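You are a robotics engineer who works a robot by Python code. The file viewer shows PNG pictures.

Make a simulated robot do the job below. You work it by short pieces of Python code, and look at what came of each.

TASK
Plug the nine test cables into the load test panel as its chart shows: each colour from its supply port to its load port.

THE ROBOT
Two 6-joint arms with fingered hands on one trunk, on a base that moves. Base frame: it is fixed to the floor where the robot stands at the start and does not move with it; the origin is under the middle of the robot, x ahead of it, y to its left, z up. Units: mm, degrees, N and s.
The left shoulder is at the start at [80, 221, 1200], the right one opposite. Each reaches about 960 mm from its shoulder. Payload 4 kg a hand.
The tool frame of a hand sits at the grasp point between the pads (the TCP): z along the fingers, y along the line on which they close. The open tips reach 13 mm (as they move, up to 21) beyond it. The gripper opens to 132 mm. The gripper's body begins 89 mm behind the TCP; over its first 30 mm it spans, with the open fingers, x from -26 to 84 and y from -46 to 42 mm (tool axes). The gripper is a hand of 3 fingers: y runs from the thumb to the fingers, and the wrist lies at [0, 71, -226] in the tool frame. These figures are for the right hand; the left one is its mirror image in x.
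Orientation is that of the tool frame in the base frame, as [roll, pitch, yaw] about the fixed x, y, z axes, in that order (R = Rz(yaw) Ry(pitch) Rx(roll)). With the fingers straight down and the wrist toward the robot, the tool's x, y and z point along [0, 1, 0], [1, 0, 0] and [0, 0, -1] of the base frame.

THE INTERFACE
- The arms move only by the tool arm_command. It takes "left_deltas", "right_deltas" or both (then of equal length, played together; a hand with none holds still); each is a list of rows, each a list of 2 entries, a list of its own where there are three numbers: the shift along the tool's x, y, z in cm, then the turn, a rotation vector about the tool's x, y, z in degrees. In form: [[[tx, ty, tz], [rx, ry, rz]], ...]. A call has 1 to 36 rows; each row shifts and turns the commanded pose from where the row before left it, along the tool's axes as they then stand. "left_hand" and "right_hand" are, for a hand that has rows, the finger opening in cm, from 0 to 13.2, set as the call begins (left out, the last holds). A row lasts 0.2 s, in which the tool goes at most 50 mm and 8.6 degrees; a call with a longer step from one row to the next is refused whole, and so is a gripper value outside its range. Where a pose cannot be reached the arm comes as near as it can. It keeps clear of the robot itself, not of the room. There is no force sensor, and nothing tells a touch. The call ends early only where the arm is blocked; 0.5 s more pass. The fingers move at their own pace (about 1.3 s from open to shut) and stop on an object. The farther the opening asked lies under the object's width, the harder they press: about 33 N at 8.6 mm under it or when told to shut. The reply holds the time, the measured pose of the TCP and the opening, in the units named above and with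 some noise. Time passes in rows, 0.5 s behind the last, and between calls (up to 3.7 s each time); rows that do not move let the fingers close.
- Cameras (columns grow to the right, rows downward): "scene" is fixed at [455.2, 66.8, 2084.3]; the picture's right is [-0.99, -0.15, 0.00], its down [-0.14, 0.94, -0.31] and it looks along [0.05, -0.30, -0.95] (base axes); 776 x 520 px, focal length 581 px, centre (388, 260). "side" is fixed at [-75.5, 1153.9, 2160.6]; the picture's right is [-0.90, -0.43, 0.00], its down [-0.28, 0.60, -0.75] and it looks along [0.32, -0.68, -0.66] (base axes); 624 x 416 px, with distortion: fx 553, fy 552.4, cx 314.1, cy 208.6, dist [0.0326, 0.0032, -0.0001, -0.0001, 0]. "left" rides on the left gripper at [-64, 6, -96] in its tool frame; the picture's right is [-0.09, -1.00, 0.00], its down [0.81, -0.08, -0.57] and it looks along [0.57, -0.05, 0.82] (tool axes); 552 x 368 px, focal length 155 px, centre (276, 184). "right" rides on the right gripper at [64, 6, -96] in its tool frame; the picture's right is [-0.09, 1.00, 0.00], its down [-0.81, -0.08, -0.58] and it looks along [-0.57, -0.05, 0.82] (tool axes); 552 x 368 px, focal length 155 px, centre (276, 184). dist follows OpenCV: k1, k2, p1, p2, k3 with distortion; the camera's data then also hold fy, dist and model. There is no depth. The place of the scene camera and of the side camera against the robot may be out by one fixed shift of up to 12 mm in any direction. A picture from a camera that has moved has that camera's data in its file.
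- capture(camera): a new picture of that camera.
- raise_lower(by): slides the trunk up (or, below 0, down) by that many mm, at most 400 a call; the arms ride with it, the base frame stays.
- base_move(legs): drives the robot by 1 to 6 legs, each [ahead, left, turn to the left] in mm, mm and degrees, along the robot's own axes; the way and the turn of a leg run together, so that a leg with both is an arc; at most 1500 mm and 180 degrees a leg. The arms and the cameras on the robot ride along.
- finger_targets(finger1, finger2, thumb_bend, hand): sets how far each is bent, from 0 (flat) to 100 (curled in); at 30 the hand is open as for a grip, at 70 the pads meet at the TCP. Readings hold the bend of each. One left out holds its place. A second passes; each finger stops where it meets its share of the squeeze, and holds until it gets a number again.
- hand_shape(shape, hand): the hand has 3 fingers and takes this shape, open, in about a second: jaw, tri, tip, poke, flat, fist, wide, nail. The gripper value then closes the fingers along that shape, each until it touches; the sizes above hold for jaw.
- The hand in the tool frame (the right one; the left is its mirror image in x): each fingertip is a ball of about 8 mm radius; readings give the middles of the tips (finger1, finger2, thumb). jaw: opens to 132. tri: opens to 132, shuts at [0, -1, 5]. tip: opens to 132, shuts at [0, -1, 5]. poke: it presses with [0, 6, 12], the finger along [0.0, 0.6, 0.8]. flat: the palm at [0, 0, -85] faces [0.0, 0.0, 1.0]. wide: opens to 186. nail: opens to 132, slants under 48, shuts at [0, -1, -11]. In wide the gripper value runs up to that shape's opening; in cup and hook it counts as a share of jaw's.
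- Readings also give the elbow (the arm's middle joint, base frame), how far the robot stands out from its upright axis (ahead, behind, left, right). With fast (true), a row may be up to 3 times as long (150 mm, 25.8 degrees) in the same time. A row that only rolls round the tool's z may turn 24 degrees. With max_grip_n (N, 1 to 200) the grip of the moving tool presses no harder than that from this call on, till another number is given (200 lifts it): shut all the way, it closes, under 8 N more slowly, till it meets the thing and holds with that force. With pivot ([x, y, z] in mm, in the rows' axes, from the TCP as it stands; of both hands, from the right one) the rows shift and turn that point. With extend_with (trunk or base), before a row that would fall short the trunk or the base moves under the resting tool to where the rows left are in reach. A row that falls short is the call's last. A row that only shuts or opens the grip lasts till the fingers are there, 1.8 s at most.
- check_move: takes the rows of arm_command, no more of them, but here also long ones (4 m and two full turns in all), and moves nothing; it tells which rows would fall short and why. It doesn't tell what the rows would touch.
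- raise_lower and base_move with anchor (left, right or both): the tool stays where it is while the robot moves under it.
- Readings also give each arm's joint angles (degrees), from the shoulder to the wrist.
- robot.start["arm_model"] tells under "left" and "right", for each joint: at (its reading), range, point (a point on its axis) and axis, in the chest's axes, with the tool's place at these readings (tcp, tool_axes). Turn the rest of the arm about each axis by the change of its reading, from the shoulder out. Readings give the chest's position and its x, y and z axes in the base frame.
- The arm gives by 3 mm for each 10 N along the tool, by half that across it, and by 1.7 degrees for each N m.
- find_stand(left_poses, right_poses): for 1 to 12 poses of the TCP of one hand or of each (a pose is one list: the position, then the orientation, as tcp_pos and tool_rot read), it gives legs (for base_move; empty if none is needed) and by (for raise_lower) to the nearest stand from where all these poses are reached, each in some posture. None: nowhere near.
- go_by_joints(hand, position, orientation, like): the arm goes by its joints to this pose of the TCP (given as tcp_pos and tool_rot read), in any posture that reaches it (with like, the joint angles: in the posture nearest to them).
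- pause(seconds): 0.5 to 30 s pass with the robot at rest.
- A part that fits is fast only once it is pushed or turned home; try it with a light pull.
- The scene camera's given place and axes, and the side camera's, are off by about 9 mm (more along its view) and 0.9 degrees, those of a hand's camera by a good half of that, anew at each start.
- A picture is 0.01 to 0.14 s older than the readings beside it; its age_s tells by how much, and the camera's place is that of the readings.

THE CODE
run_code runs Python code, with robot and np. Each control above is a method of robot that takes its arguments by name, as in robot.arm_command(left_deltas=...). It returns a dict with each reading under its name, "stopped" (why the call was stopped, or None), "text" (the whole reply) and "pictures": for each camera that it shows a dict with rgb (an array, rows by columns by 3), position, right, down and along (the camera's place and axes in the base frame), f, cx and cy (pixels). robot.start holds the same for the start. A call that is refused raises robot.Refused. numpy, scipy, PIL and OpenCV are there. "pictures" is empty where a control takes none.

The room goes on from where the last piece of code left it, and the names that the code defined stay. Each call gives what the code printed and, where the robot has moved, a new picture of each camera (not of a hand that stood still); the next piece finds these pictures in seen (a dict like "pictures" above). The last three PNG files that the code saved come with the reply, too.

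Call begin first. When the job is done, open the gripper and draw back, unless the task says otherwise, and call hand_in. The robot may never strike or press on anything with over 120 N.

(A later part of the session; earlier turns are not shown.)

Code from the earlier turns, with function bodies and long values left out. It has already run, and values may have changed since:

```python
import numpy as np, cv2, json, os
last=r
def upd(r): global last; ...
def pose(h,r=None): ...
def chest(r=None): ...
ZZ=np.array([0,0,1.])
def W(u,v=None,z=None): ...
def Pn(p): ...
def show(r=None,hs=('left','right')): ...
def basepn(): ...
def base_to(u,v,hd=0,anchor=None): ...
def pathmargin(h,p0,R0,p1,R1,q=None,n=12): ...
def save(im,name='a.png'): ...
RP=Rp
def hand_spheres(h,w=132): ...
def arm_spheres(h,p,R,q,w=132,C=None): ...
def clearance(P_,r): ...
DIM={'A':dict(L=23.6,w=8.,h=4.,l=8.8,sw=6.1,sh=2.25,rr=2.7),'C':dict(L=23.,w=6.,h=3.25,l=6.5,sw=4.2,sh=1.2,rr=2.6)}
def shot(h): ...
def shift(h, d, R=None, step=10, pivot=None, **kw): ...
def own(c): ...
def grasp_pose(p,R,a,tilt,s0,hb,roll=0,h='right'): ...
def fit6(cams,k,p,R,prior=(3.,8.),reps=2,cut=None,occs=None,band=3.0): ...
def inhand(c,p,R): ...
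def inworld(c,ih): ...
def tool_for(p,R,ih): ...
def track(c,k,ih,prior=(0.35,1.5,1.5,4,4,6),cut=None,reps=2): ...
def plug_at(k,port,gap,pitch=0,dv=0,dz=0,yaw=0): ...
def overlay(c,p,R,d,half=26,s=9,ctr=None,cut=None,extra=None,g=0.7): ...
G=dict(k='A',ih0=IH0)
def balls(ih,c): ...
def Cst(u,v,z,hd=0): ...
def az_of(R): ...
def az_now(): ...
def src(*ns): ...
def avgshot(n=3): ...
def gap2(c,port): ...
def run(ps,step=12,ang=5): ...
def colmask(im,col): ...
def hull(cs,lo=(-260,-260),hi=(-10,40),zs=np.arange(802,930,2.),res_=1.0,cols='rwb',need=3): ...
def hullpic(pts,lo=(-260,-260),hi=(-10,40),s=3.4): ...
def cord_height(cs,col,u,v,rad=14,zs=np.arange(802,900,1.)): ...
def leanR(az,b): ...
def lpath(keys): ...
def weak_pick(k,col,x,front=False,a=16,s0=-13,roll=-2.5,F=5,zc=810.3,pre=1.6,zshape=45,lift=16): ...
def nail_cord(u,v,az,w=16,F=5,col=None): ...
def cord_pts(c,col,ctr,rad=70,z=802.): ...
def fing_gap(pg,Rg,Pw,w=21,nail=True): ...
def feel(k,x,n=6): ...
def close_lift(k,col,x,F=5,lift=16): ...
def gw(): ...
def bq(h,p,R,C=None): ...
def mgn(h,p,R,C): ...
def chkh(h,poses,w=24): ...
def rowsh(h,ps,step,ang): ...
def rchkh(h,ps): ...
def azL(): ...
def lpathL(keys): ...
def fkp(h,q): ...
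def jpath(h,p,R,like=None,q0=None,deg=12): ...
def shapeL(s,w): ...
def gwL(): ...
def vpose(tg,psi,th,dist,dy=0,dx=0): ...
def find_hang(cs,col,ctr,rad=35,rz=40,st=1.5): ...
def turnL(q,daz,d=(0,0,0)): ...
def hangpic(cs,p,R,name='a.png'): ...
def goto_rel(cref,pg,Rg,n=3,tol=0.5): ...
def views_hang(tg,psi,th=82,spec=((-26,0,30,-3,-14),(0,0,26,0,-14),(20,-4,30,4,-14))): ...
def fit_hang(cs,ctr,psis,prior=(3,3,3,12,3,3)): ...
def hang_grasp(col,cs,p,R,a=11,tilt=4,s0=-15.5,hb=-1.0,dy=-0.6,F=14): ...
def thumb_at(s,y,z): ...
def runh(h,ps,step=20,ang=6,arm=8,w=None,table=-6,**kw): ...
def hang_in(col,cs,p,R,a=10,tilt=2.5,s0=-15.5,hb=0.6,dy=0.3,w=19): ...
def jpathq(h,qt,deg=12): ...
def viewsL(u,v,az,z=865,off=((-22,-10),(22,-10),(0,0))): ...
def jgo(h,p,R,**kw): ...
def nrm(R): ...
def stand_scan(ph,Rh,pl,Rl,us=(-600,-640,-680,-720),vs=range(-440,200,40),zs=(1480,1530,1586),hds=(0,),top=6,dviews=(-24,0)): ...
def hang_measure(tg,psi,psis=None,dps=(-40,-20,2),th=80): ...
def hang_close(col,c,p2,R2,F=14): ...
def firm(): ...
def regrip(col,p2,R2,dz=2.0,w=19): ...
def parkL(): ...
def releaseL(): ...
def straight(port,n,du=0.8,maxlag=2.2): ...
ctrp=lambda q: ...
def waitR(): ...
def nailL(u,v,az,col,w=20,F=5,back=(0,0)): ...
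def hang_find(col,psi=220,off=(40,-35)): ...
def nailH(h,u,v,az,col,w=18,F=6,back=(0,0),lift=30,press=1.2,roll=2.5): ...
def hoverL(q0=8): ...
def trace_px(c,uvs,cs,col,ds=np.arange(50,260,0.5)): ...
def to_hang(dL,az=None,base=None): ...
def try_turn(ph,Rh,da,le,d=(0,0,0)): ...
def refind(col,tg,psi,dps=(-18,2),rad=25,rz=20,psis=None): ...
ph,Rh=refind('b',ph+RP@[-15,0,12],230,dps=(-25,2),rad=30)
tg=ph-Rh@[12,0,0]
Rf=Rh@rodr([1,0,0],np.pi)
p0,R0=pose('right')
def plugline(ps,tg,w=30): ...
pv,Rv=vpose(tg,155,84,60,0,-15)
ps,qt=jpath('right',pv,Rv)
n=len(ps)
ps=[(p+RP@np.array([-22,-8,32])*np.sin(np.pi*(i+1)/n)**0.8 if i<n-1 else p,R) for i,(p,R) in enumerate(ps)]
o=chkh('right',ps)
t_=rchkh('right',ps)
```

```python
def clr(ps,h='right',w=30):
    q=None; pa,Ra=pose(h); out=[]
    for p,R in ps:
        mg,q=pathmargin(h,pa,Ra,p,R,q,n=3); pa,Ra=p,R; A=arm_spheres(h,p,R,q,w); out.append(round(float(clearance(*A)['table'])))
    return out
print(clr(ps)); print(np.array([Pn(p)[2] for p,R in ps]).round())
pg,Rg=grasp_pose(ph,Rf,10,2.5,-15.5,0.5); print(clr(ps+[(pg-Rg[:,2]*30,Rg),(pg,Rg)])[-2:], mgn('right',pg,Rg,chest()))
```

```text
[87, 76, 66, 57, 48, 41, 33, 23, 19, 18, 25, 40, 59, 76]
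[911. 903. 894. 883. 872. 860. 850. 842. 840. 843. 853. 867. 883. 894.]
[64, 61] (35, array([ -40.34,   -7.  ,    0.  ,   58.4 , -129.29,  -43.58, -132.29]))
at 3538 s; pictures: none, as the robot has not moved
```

```python
ps,qt=jpath('right',pv,Rv); n=len(ps)
ps=[(p+RP@np.array([-22,-8,55])*np.sin(np.pi*(i+1)/n)**0.8 if i<n-1 else p,R) for i,(p,R) in enumerate(ps)]
o=chkh('right',ps); print(qt.round(),o); print(plugline(ps,tg)); t_=rchkh('right',ps); print(t_[:100])
if o['joint']>=3 and o['table']>20 and o['arm']>=20 and 'every row' in t_:
    runh('right',ps,step=25,ang=7); show(); cv=avgshot(2); save(overlay(cv,ph,Rf,DIM['C'],half=40,s=6))
```

```text
[ -50.  -17.    0.   73. -115.  -37. -144.] {'joint': 17, 'table': 38, 'panel': 294, 'arm': 45}
[ 76.  85.  71.  66.  67.  76.  90. 107. 109.  91.  68.  48.  39.  52.]
every row is in reach
right fingertips at the last pose, as now bent (base frame): [[423.0, -425.0, 
t 3549.6 stopped None base [40.2, -189.2, -14.9] chest [43.4, -194.1, 1534.5]
  left panel [-240.45 -115.33  974.6 ] rot [178.7, 4.2, 145.4] w 0.0 q [-33.1, 24.1, 0.0, 71.6, 36.7, -82.8, 101.5]
  right panel [-331.08  -82.4   893.9 ] rot [128.8, -75.8, 12.2] w 29.5 q [-51.0, -17.1, 0.0, 73.2, -113.4, -37.8, -144.6]
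at 3550 s; pictures: scene, right, side, a.png
```

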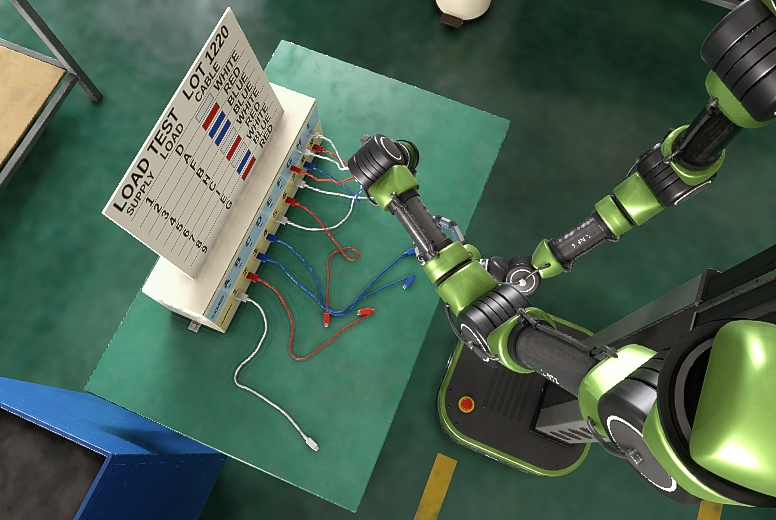

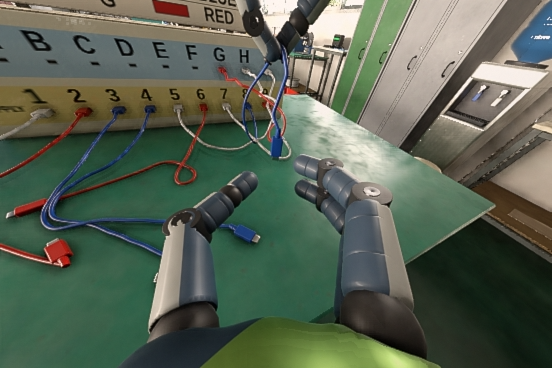

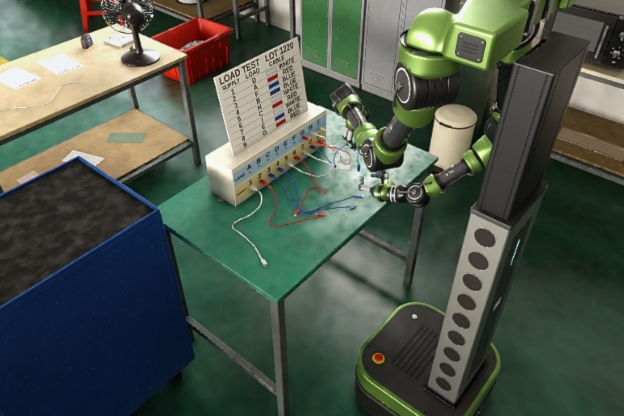

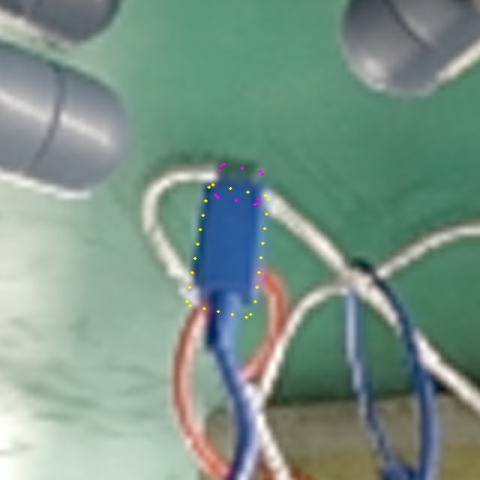

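```python
for dp in (24,4,-14):
    p,R=vpose(tg,148+dp,82,32,0,-14); print(dp,mgn('right',p,R,chest()))
vs_=[vpose(tg,148+dp,82,32,0,-14) for dp in (24,4,-14)]; print(chkh('right',vs_),rchkh('right',vs_)[:200],plugline(vs_,tg))
```

```text
24 (19, array([-20.23, -21.76,   0.  ,  77.45, 145.11, -22.04, -61.86]))
4 (27, array([ -43.78,  -14.72,    0.  ,   72.52, -113.57,  -32.44, -144.89]))
-14 (19, array([ -50.64,   -3.38,    0.  ,   62.03,  -93.93,  -52.79, -153.46]))
{'joint': -51, 'table': 74, 'panel': 272, 'arm': 66} right hand would fall short: row 1 (row 1: joint 4 at its end (1 is at the shoulder); short by 12.0 mm and 6.0 degrees; another posture of the arm reaches the last pose; with extend_with the robot loo [27. 27. 27.]
at 3550 s; pictures: scene, side
```

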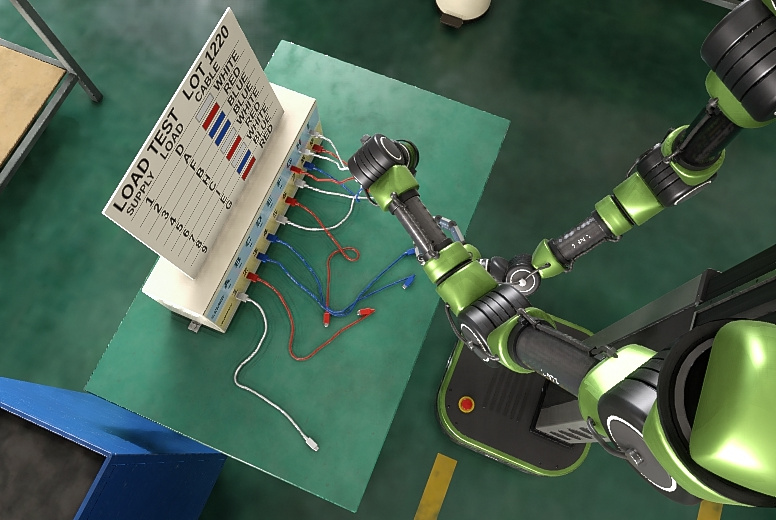

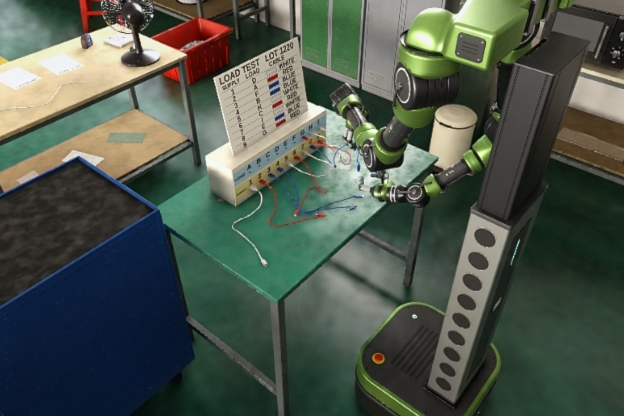

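```python
vs_=[vpose(tg,148+dp,82,32,0,-14) for dp in (10,-6,-24)]; o=chkh('right',vs_); t_=rchkh('right',vs_); print(o,t_[:200],plugline(vs_,tg))
if o['joint']>2 and 'every row' in t_:
    raw,ph,Rh=hang_measure(tg,148,psis=(130,150,170),dps=(10,-6,-24),th=82)
```

```text
{'joint': 19, 'table': 74, 'panel': 261, 'arm': 65} every row is in reach
right fingertips at the last pose, as now bent (base frame): [[451.0, -427.0, 907.0], [445.0, -425.0, 884.0], [490.0, -409.0, 887.0]] [27. 27. 27.]
1.011 [-270.9 -112.6  874.4] axis [ 0.   -0.01 -1.  ] normal 154
1.014 [-270.7 -112.8  874.2] axis [-0.   -0.01 -1.  ] normal 152
1.015 [-270.9 -112.5  874.5] axis [ 0.   -0.01 -1.  ] normal 153
at 3553 s; pictures: scene, right, side, b.png
```

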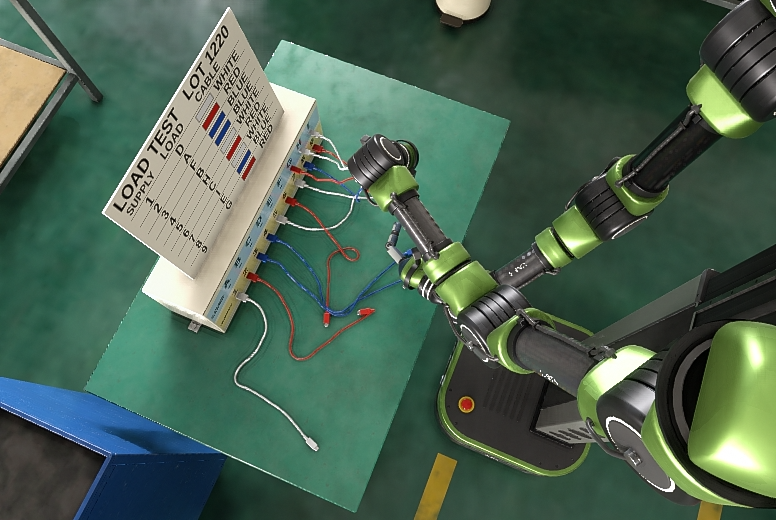

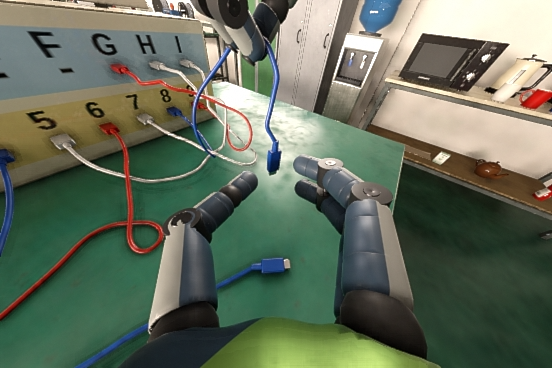

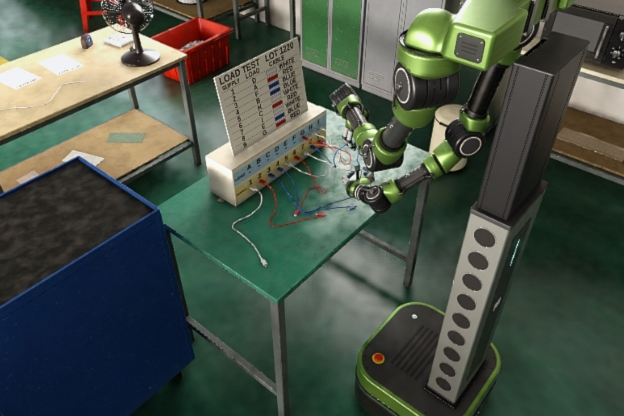

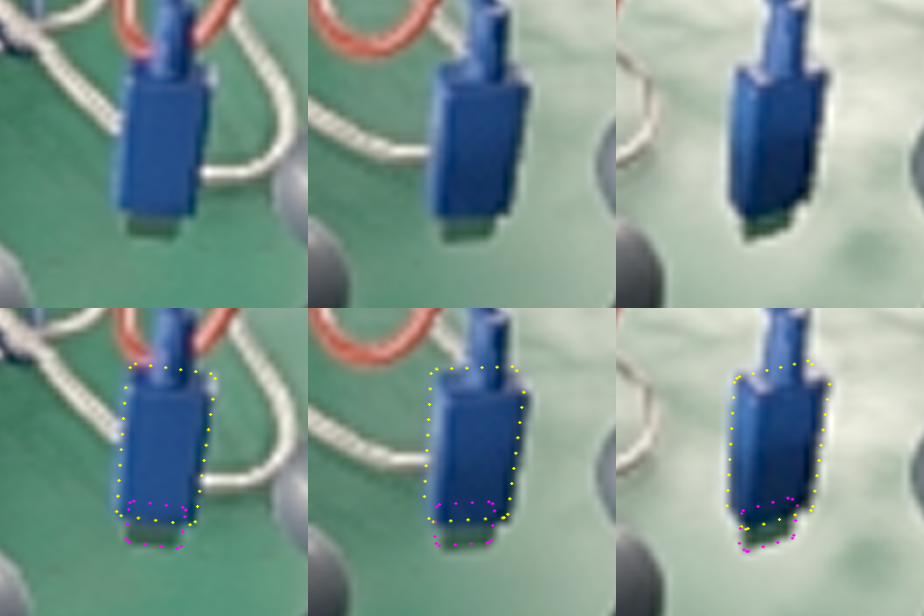

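```python
pg,Rg=grasp_pose(ph,Rh,10,2.5,-15.5,0.7); ps=[vpose(tg,148,82,34,0,-8),(pg-Rg[:,2]*30,Rg),(pg,Rg)]; o=chkh('right',ps); t_=rchkh('right',ps); print(o,t_[:40],mgn('right',pg,Rg,chest()))
if o['joint']>2 and 'every row' in t_:
    runh('right',ps[:1]); c,p2,R2=hang_in('b',raw,ph,Rh,hb=0.7)
```

```text
{'joint': 17, 'table': 60, 'panel': 252, 'arm': 52} every row is in reach
right fingertips a (24, array([ -36.21,  -10.09,    0.  ,   61.86, -139.52,  -36.09, -127.83]))
refit [-0.28 -0.13  0.22 -0.25 -0.08 -0.06] 1.11
err [-0.4   1.21  0.38 -0.05  0.39 -0.2 ] moved [ 0.34 -0.01  0.26 -1.62 -0.06  0.15] 1.35 balls [-37.26  12.98   0.37 -13.59  17.34   1.76 -18.44 -20.39   1.83]
at 3561 s; pictures: scene, right, side, a.png
```

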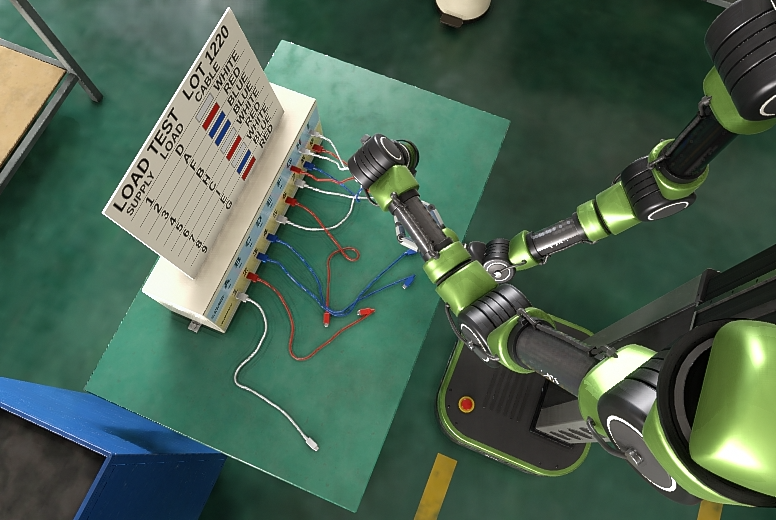

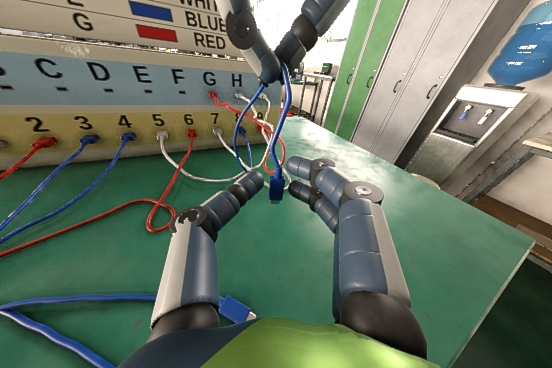

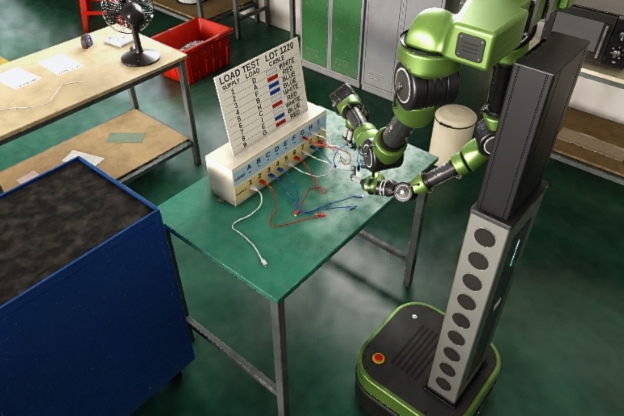

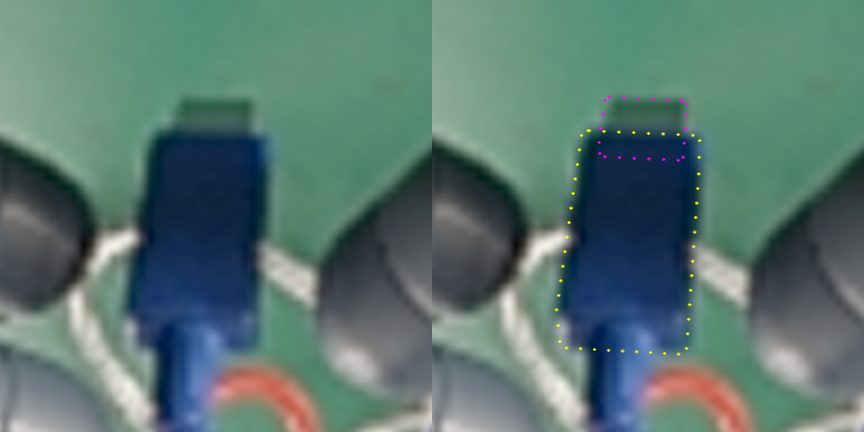

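```python
shift('right',R2@[0,0.6,-0.5]); c=avgshot(3); p2,R2,x,e=fit6([c],'C',p2,R2,prior=(0.7,1.5,0.7,3,2,2),occs=[own(c)],reps=1); print(balls(inhand(c,p2,R2),c).ravel()); hang_close('b',c,p2,R2)
```

```text
[-37.83  13.27  -0.3  -14.26  17.98   1.49 -18.78 -19.68  -1.46]
w 2.3 2.3 fit [-0.23  2.44 -0.38  1.28  0.02  6.18] 1.16 balls [-35.35   8.41  -2.16 -11.17  13.73  -0.53 -21.23 -13.34   0.07] tips [ 12.2  10.5   6.7 -12.4  13.8   6.8  -0.2 -12.3   4.7]
at 3562 s; pictures: scene, right, side, a.png
```

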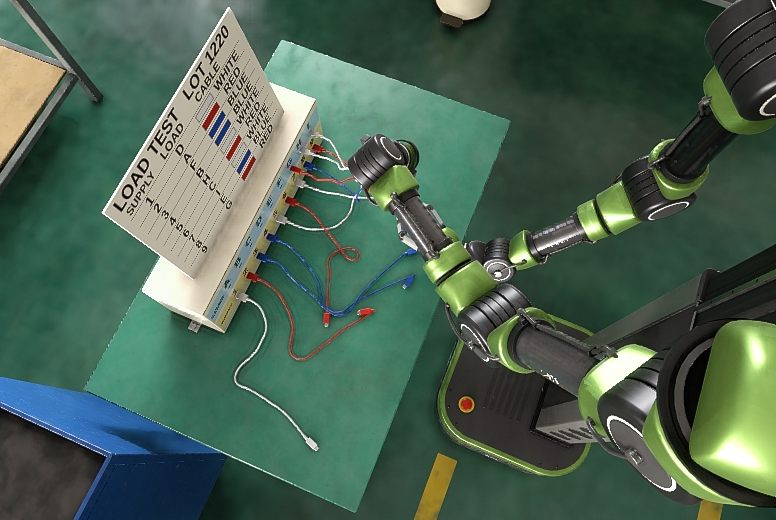

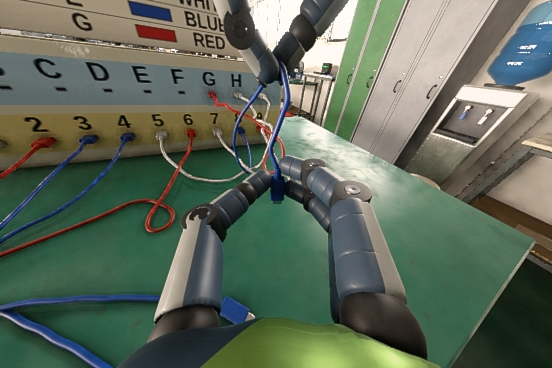

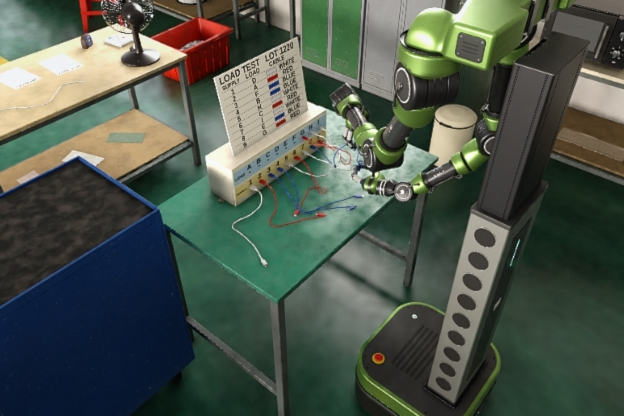

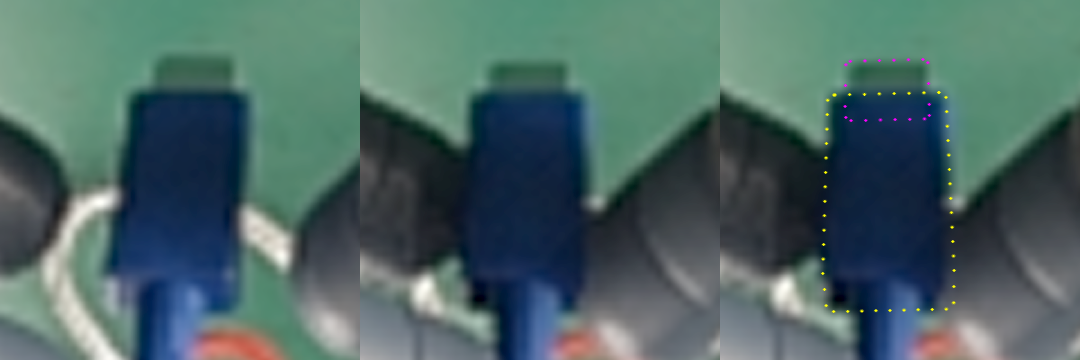

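```python
firm()
```

```text
3.2 2.9 [ 0.26  0.18 -0.03  2.65  3.21 -0.38] 1.1 [-35.09   7.59  -2.87 -12.01  11.79   0.46 -21.79 -12.9    1.04]
at 3565 s; pictures: scene, side, a.png
```

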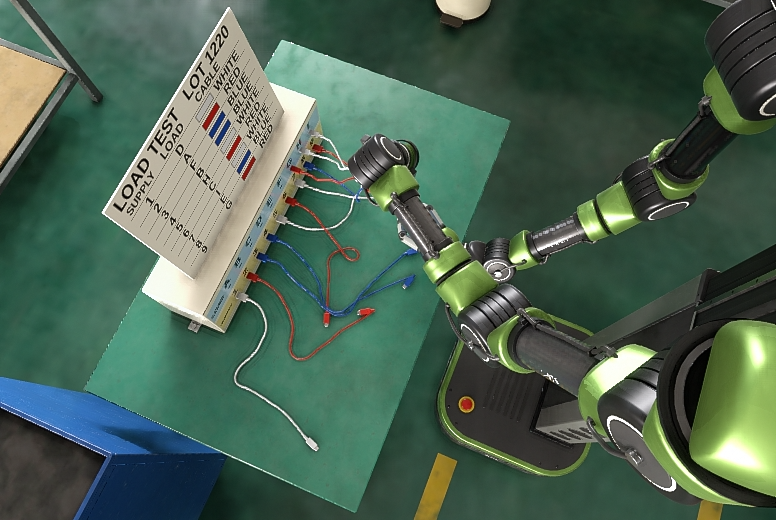

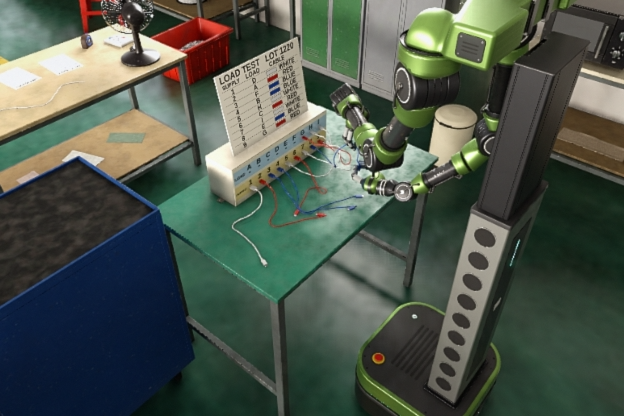

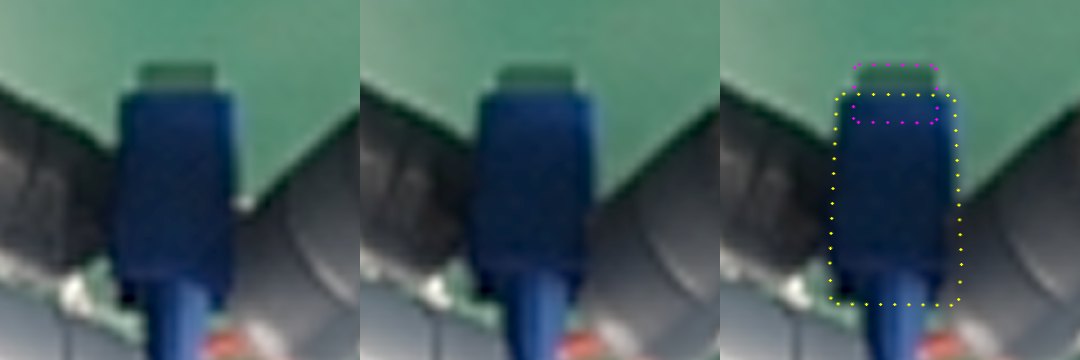

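```python
upd(robot.pause(seconds=5)); c3=shot('right'); ih,x,e=track(c3,'C',G['ih'],prior=(0.5,2,1.0,5,4,8)); print(gw(),x,round(e,2),balls(ih,c3).ravel(),last['right_fingertips'])
save(np.hstack([overlay(q,*inworld(q,ih),d,half=24,s=9) for q,d in ((c3,None),(c3,DIM['C']))]))
pr,Rr=pose('right'); pp,Rp=inworld(c3,ih); print(Pn(pp),Rp[:,0]@RP)
pt,Rt_=tool_for(*plug_at('C','E',50,1.0),ih); print(Pn(pt),az_of(Rt_),Rt_[:,2]@RP)
```

```text
2.9 [ 0.13  0.03 -0.1   0.36  0.17  0.21] 1.15 [-35.18   7.63  -2.9  -12.1   11.77   0.49 -21.97 -12.87   1.18] [[11.7, 10.1, 5.7], [-11.9, 12.1, 5.1], [0.0, -11.6, 3.7]]
[-270.69 -115.28  874.41] [ 0.03 -0.13 -0.99]
[-79.9   -2.44 918.85] -174.7559221385972 [ 0.14 -0.02 -0.99]
at 3570 s; pictures: scene, side, a.png
```

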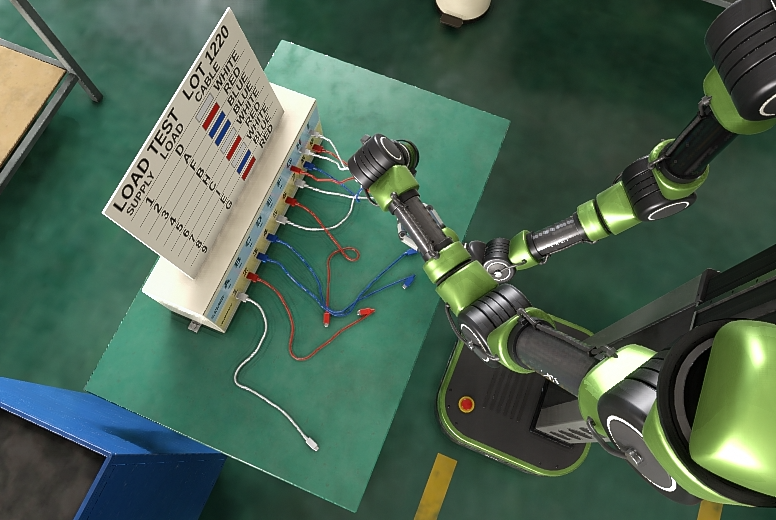

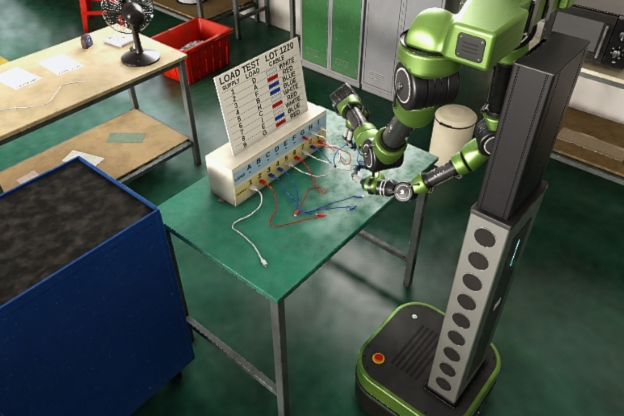

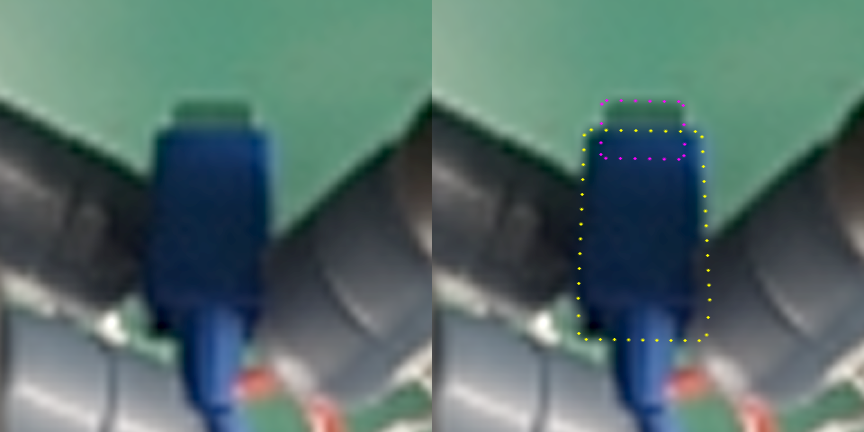

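```python
G['ih']=G['fit']=ih; releaseL(); c3=shot('right'); ih,x,e=track(c3,'C',G['ih'],prior=(0.5,2,1.0,5,4,8)); print(gw(),x,round(e,2))
```

```text
2.9
2.9 [ 0.1  -0.39  0.1   0.69  0.86  2.53] 0.95
at 3574 s; pictures: scene, left, side, b.png
```

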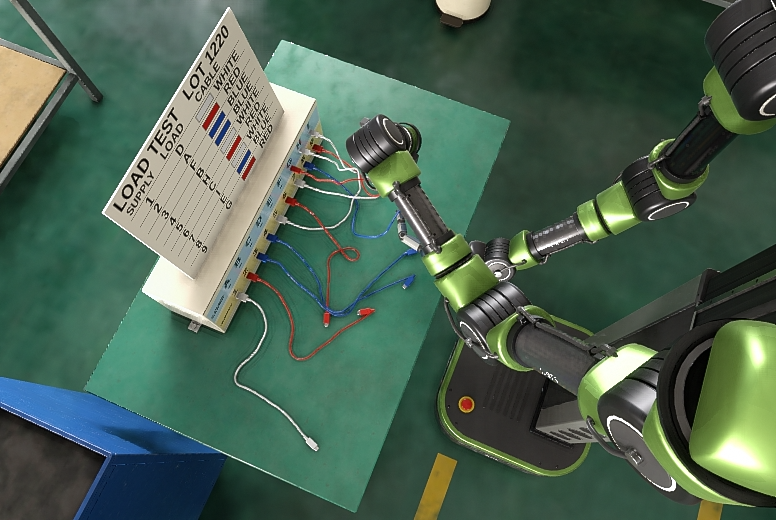

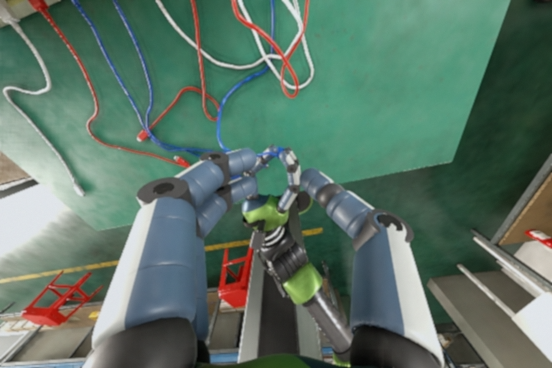

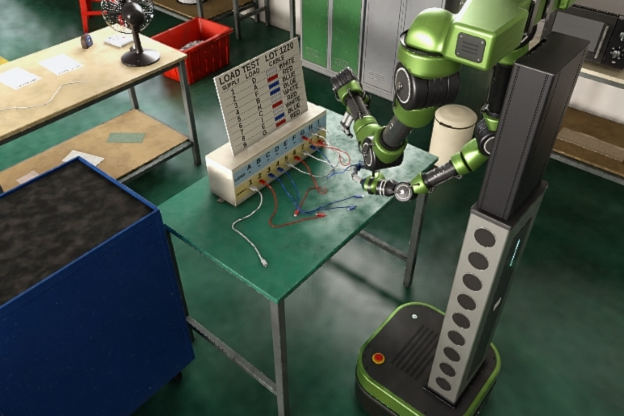

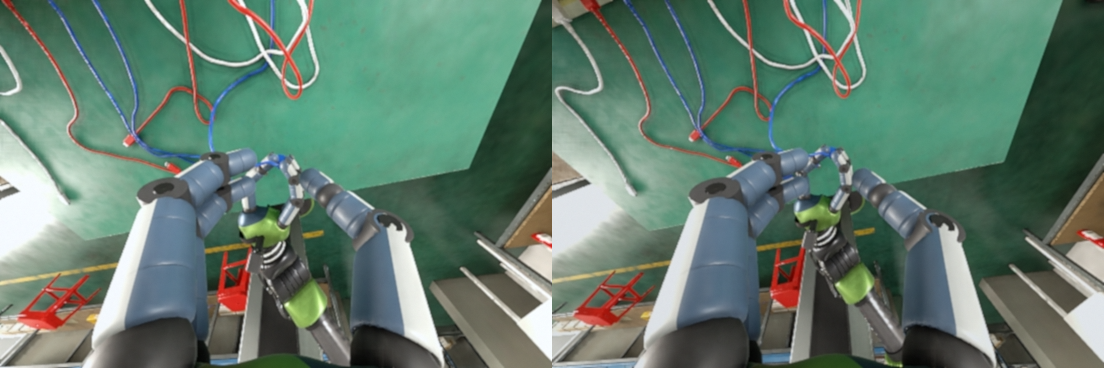

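```python
parkL(); c3=shot('right'); save(cv2.resize(c3['rgb'][40:280,120:440],None,fx=3,fy=3,interpolation=cv2.INTER_CUBIC)); show()
for az,le,P_ in ((270,25,(-260,-90,900)),(250,20,(-250,-70,905)),(225,14,(-220,-40,915)),(185,8,(-150,0,920))):
    print(az,mgn('right',W(P_),leanR(az,le),chest()), mgn('right',W(P_),leanR(az,le),Cst(-595,20,1586)))
```

```text
{'joint': 25, 'table': 207, 'panel': 144, 'arm': 106} [-321.  472. 1030.] lowest 1022.0
t 3579.1 stopped None base [40.2, -189.2, -14.9] chest [43.1, -191.4, 1534.3]
  left panel [-321.2   474.93 1030.1 ] rot [177.7, 16.4, -146.6] w 32.5 q [39.8, -3.1, 0.0, 115.1, 34.9, -89.5, 99.9]
  right panel [-273.58 -108.58  896.9 ] rot [102.9, -78.8, 36.1] w 2.9 q [-36.4, -10.7, 0.0, 63.0, -138.4, -35.5, -128.9]
270 (47, array([ -22.26,  -13.07,    0.  ,   94.81,  -48.61,  -26.93, -124.89])) (36, array([-48.79, -29.92,   0.  ,  96.99, -76.8 , -44.37, -82.25]))
250 (55, array([ -27.4 ,   -6.89,    0.  ,   92.49,  -51.01,  -47.6 , -107.47])) (42, array([-50.7 , -23.96,   0.  ,  97.28, -63.29, -60.83, -79.51]))
225 (44, array([-30.05,   5.65,   0.  ,  83.31, -48.27, -70.88, -92.36])) (36, array([-47.47, -12.9 ,   0.  ,  93.84, -51.35, -79.28, -74.4 ]))
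185 (23, array([-28.52,  32.59,   0.  ,  47.27, -39.79, -91.57, -60.7 ])) (14, array([ -39.51,    8.12,    0.  ,   74.91,  -37.37, -101.01,  -54.02]))
at 3579 s; pictures: scene, left, side, a.png
```

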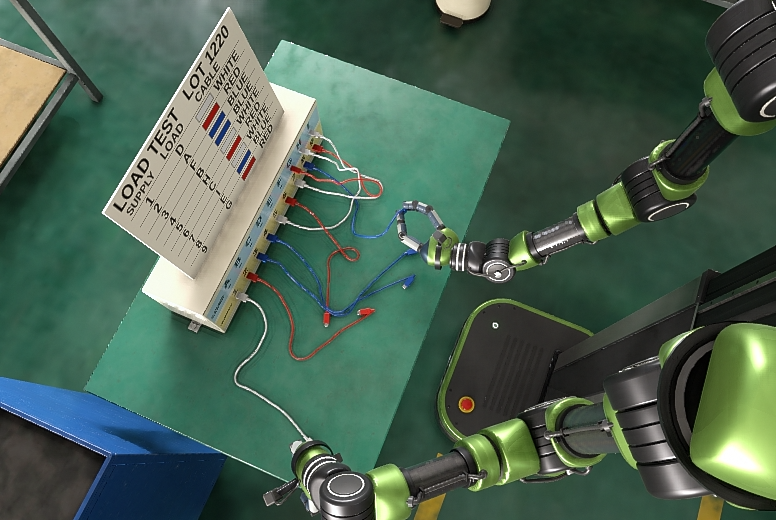

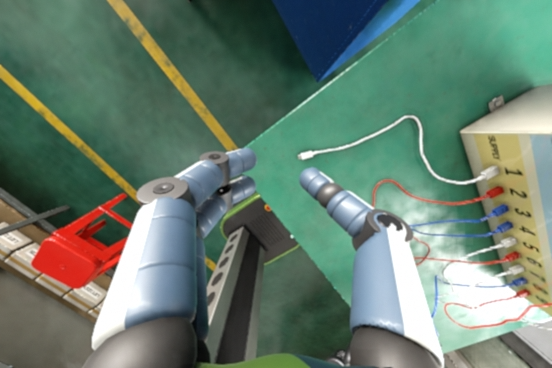

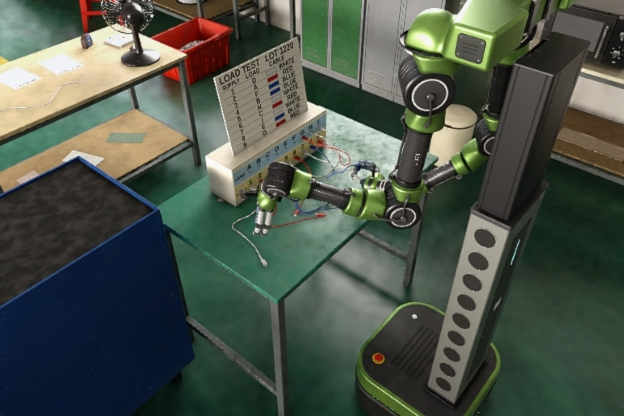

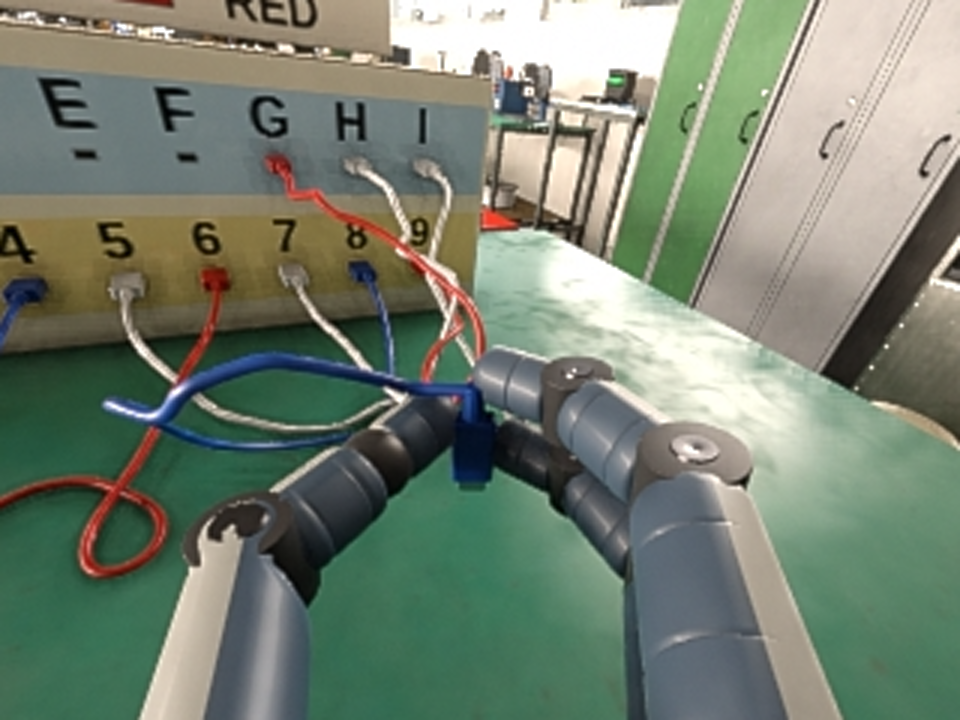

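```python
def ray(c,uv):
    d=np.array(c['along'])+np.array(c['right'])*(uv[0]-c['cx'])/c['f']+np.array(c['down'])*(uv[1]-c['cy'])/c['f']; return np.array(c['position'],float),d/np.linalg.norm(d)
def tri(rs):
    A=sum(np.eye(3)-np.outer(d,d) for o,d in rs); b=sum((np.eye(3)-np.outer(d,d))@o for o,d in rs); P_=np.linalg.solve(A,b); return Pn(P_).round(),[round(float(np.linalg.norm(np.cross(P_-o,d)))) for o,d in rs]
print(tri([ray(seen['scene'],(107,456)),ray(seen['side'],(158,208))]))
ps,qt=jpath('right',W(-250,-90,905),leanR(275,25)); print(qt.round(),chkh('right',ps),rchkh('right',ps)[:60]); print(np.array([Pn(p) for p,R in ps]).round())
for v in (60,120,180):
    print(v,[ (lambda t:(t[0],t[1].round().astype(int).tolist()))(mgn('right',W(P_),leanR(az,le),Cst(-595,v,1586))) for az,le,P_ in ((240,20,(-220,-60,910)),(185,8,(-30,0,918)))])
```

```text
(array([ 35., 594., 976.]), [2, 2])
[ -20.  -12.    0.   95.  -40.  -24. -138.] {'joint': 26, 'table': 43, 'panel': 210, 'arm': 303} every row is in reach
right fingertips at the last pose, as 
[[-268. -134.  891.]
 [-266. -151.  884.]
 [-266. -159.  876.]
 [-266. -158.  870.]
 [-265. -149.  868.]
 [-263. -133.  873.]
 [-257. -113.  885.]
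 [-250.  -90.  905.]]
60 [(43, [-40, -23, 0, 98, -61, -59, -80]), (27, [-27, 23, 0, 54, -40, -88, -59])]
120 [(39, [-25, -27, 0, 101, -61, -46, -86]), (29, [-21, 18, 0, 61, -41, -86, -66])]
180 [(36, [-6, -30, 0, 102, -55, -29, -101]), (32, [-14, 14, 0, 66, -42, -83, -72])]
at 3579 s; pictures: scene, side
```

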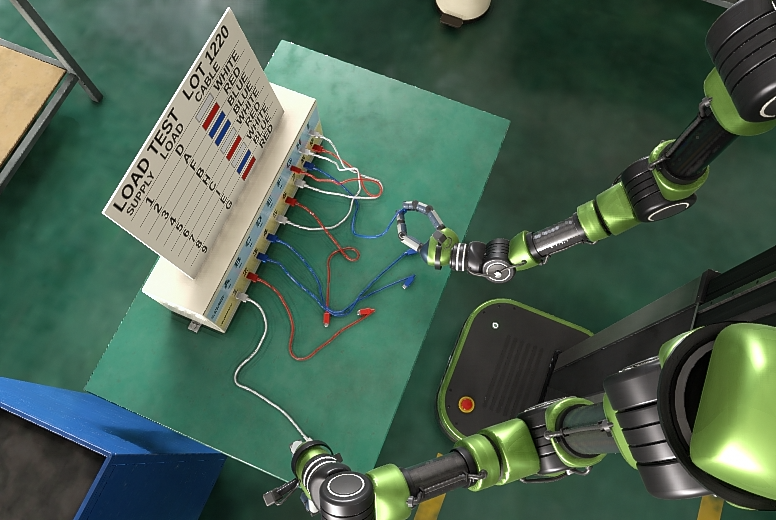

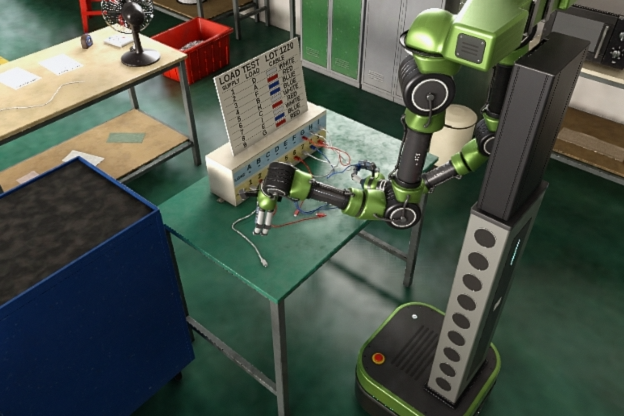

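```python
p0=pose('right')[0]; p1=W(-245,-90,905); ps,qt=jpath('right',p1,leanR(275,25)); n=len(ps)
ps=[(0.65*(p0+(p1-p0)*(i+1)/n)+0.35*p+ZZ*8*np.sin(np.pi*(i+1)/n),R) for i,(p,R) in enumerate(ps)]; o=chkh('right',ps); t_=rchkh('right',ps); print(o,t_[:40])
if o['joint']>5 and 'every row' in t_:
    runh('right',ps,step=10,ang=5); c3=shot('right'); ih,x,e=track(c3,'C',G['ih'],prior=(0.5,2,1.0,5,4,8)); print(gw(),x,round(e,2)); show(); save(cv2.resize(c3['rgb'][40:280,120:440],None,fx=3,fy=3,interpolation=cv2.INTER_CUBIC))
```

```text
{'joint': 26, 'table': 66, 'panel': 205, 'arm': 267} every row is in reach
right fingertips a
2.9 [ 0.12  0.04 -0.17 -2.02  0.89 -0.74] 0.87
t 3585.1 stopped None base [40.2, -189.2, -14.9] chest [43.3, -191.5, 1534.3]
  left panel [-321.44  474.66 1030.2 ] rot [177.8, 16.4, -146.5] w 32.5 q [39.9, -3.2, 0.0, 115.1, 34.9, -89.6, 99.9]
  right panel [-245.9   -90.81  905.5 ] rot [-155.0, -2.3, -100.3] w 2.9 q [-20.5, -12.1, 0.0, 94.9, -40.7, -24.0, -137.0]
at 3585 s; pictures: scene, right, side, a.png
```

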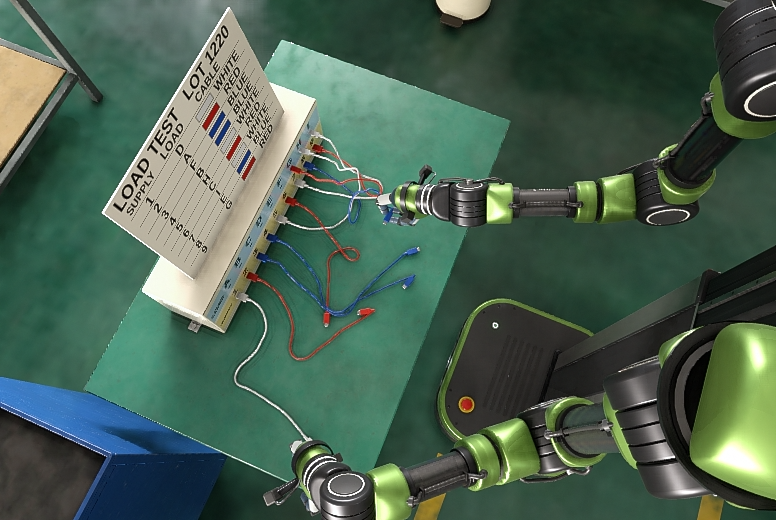

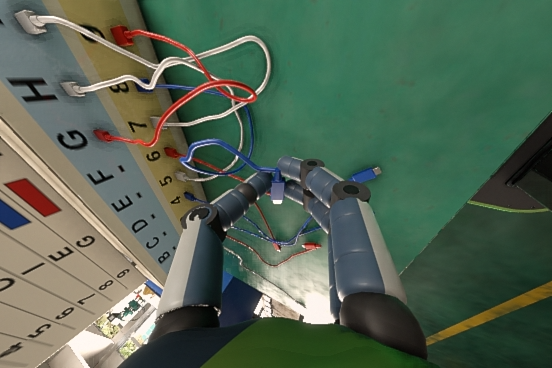

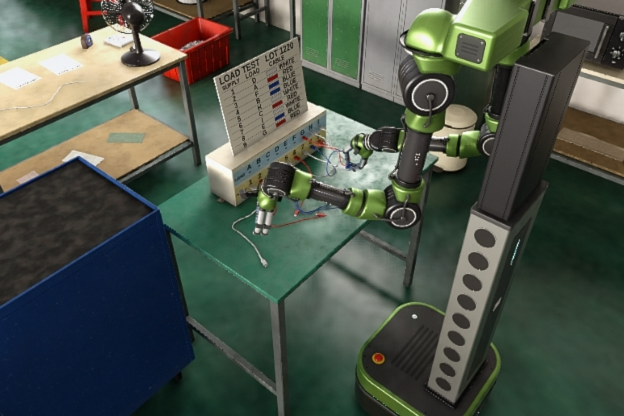

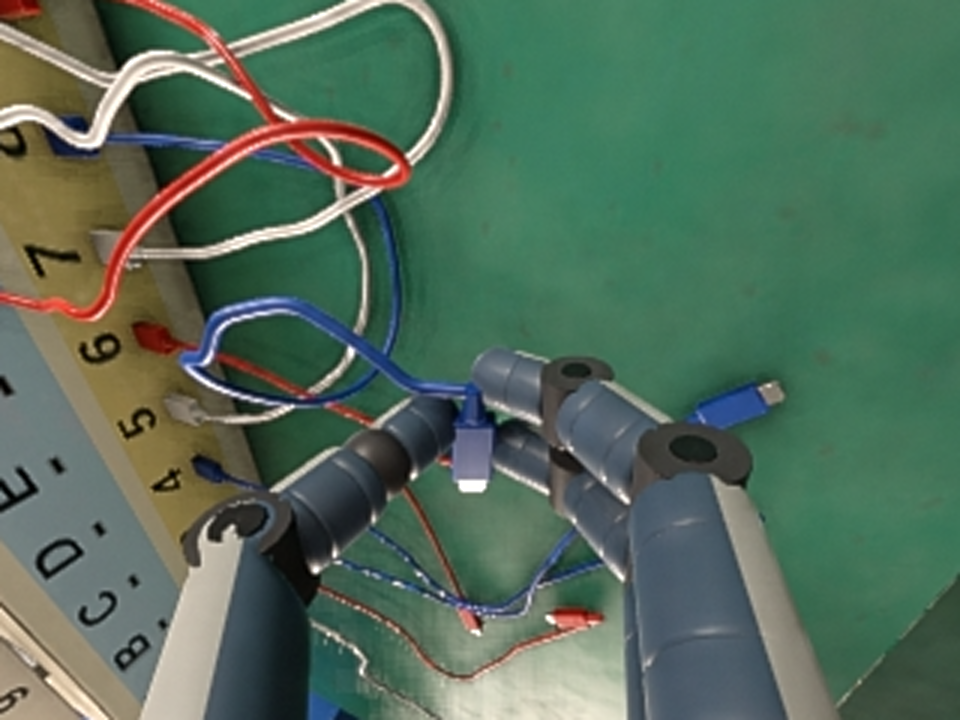

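```python
print(az_now()); ps=lpath([(-235,-40,912,255,22),(-215,0,918,230,16)]); run(ps,step=10,ang=5)
upd(robot.raise_lower(by=float(1586-last['chest position'][2]),anchor='right')); base_to(-595,120,anchor='right'); show(); print(basepn())
c3=shot('right'); ih,x,e=track(c3,'C',G['ih'],prior=(0.5,2,1.0,5,4,8)); print(gw(),x,round(e,2)); save(cv2.resize(c3['rgb'][0:280,120:440],None,fx=3,fy=3,interpolation=cv2.INTER_CUBIC))
```

```text
274.5092636549595
t 3594.4 stopped None base [229.8, -144.8, -15.4] chest [229.1, -144.7, 1587.1]
  left panel [-154.05  567.64 1083.1 ] rot [177.7, 16.4, -146.7] w 32.5 q [39.8, -3.1, 0.0, 115.3, 34.9, -89.7, 100.1]
  right panel [-217.44    0.29  915.9 ] rot [-167.9, 10.3, -143.7] w 2.9 q [-39.0, -20.2, 0.0, 99.3, -54.1, -67.4, -80.4]
(array([-591.43,  116.76]), np.float64(-0.5907363450405114))
2.9 [ 0.06 -0.13 -0.38 -0.79  2.1  -1.67] 1.14
at 3594 s; pictures: scene, right, left, side, a.png
```

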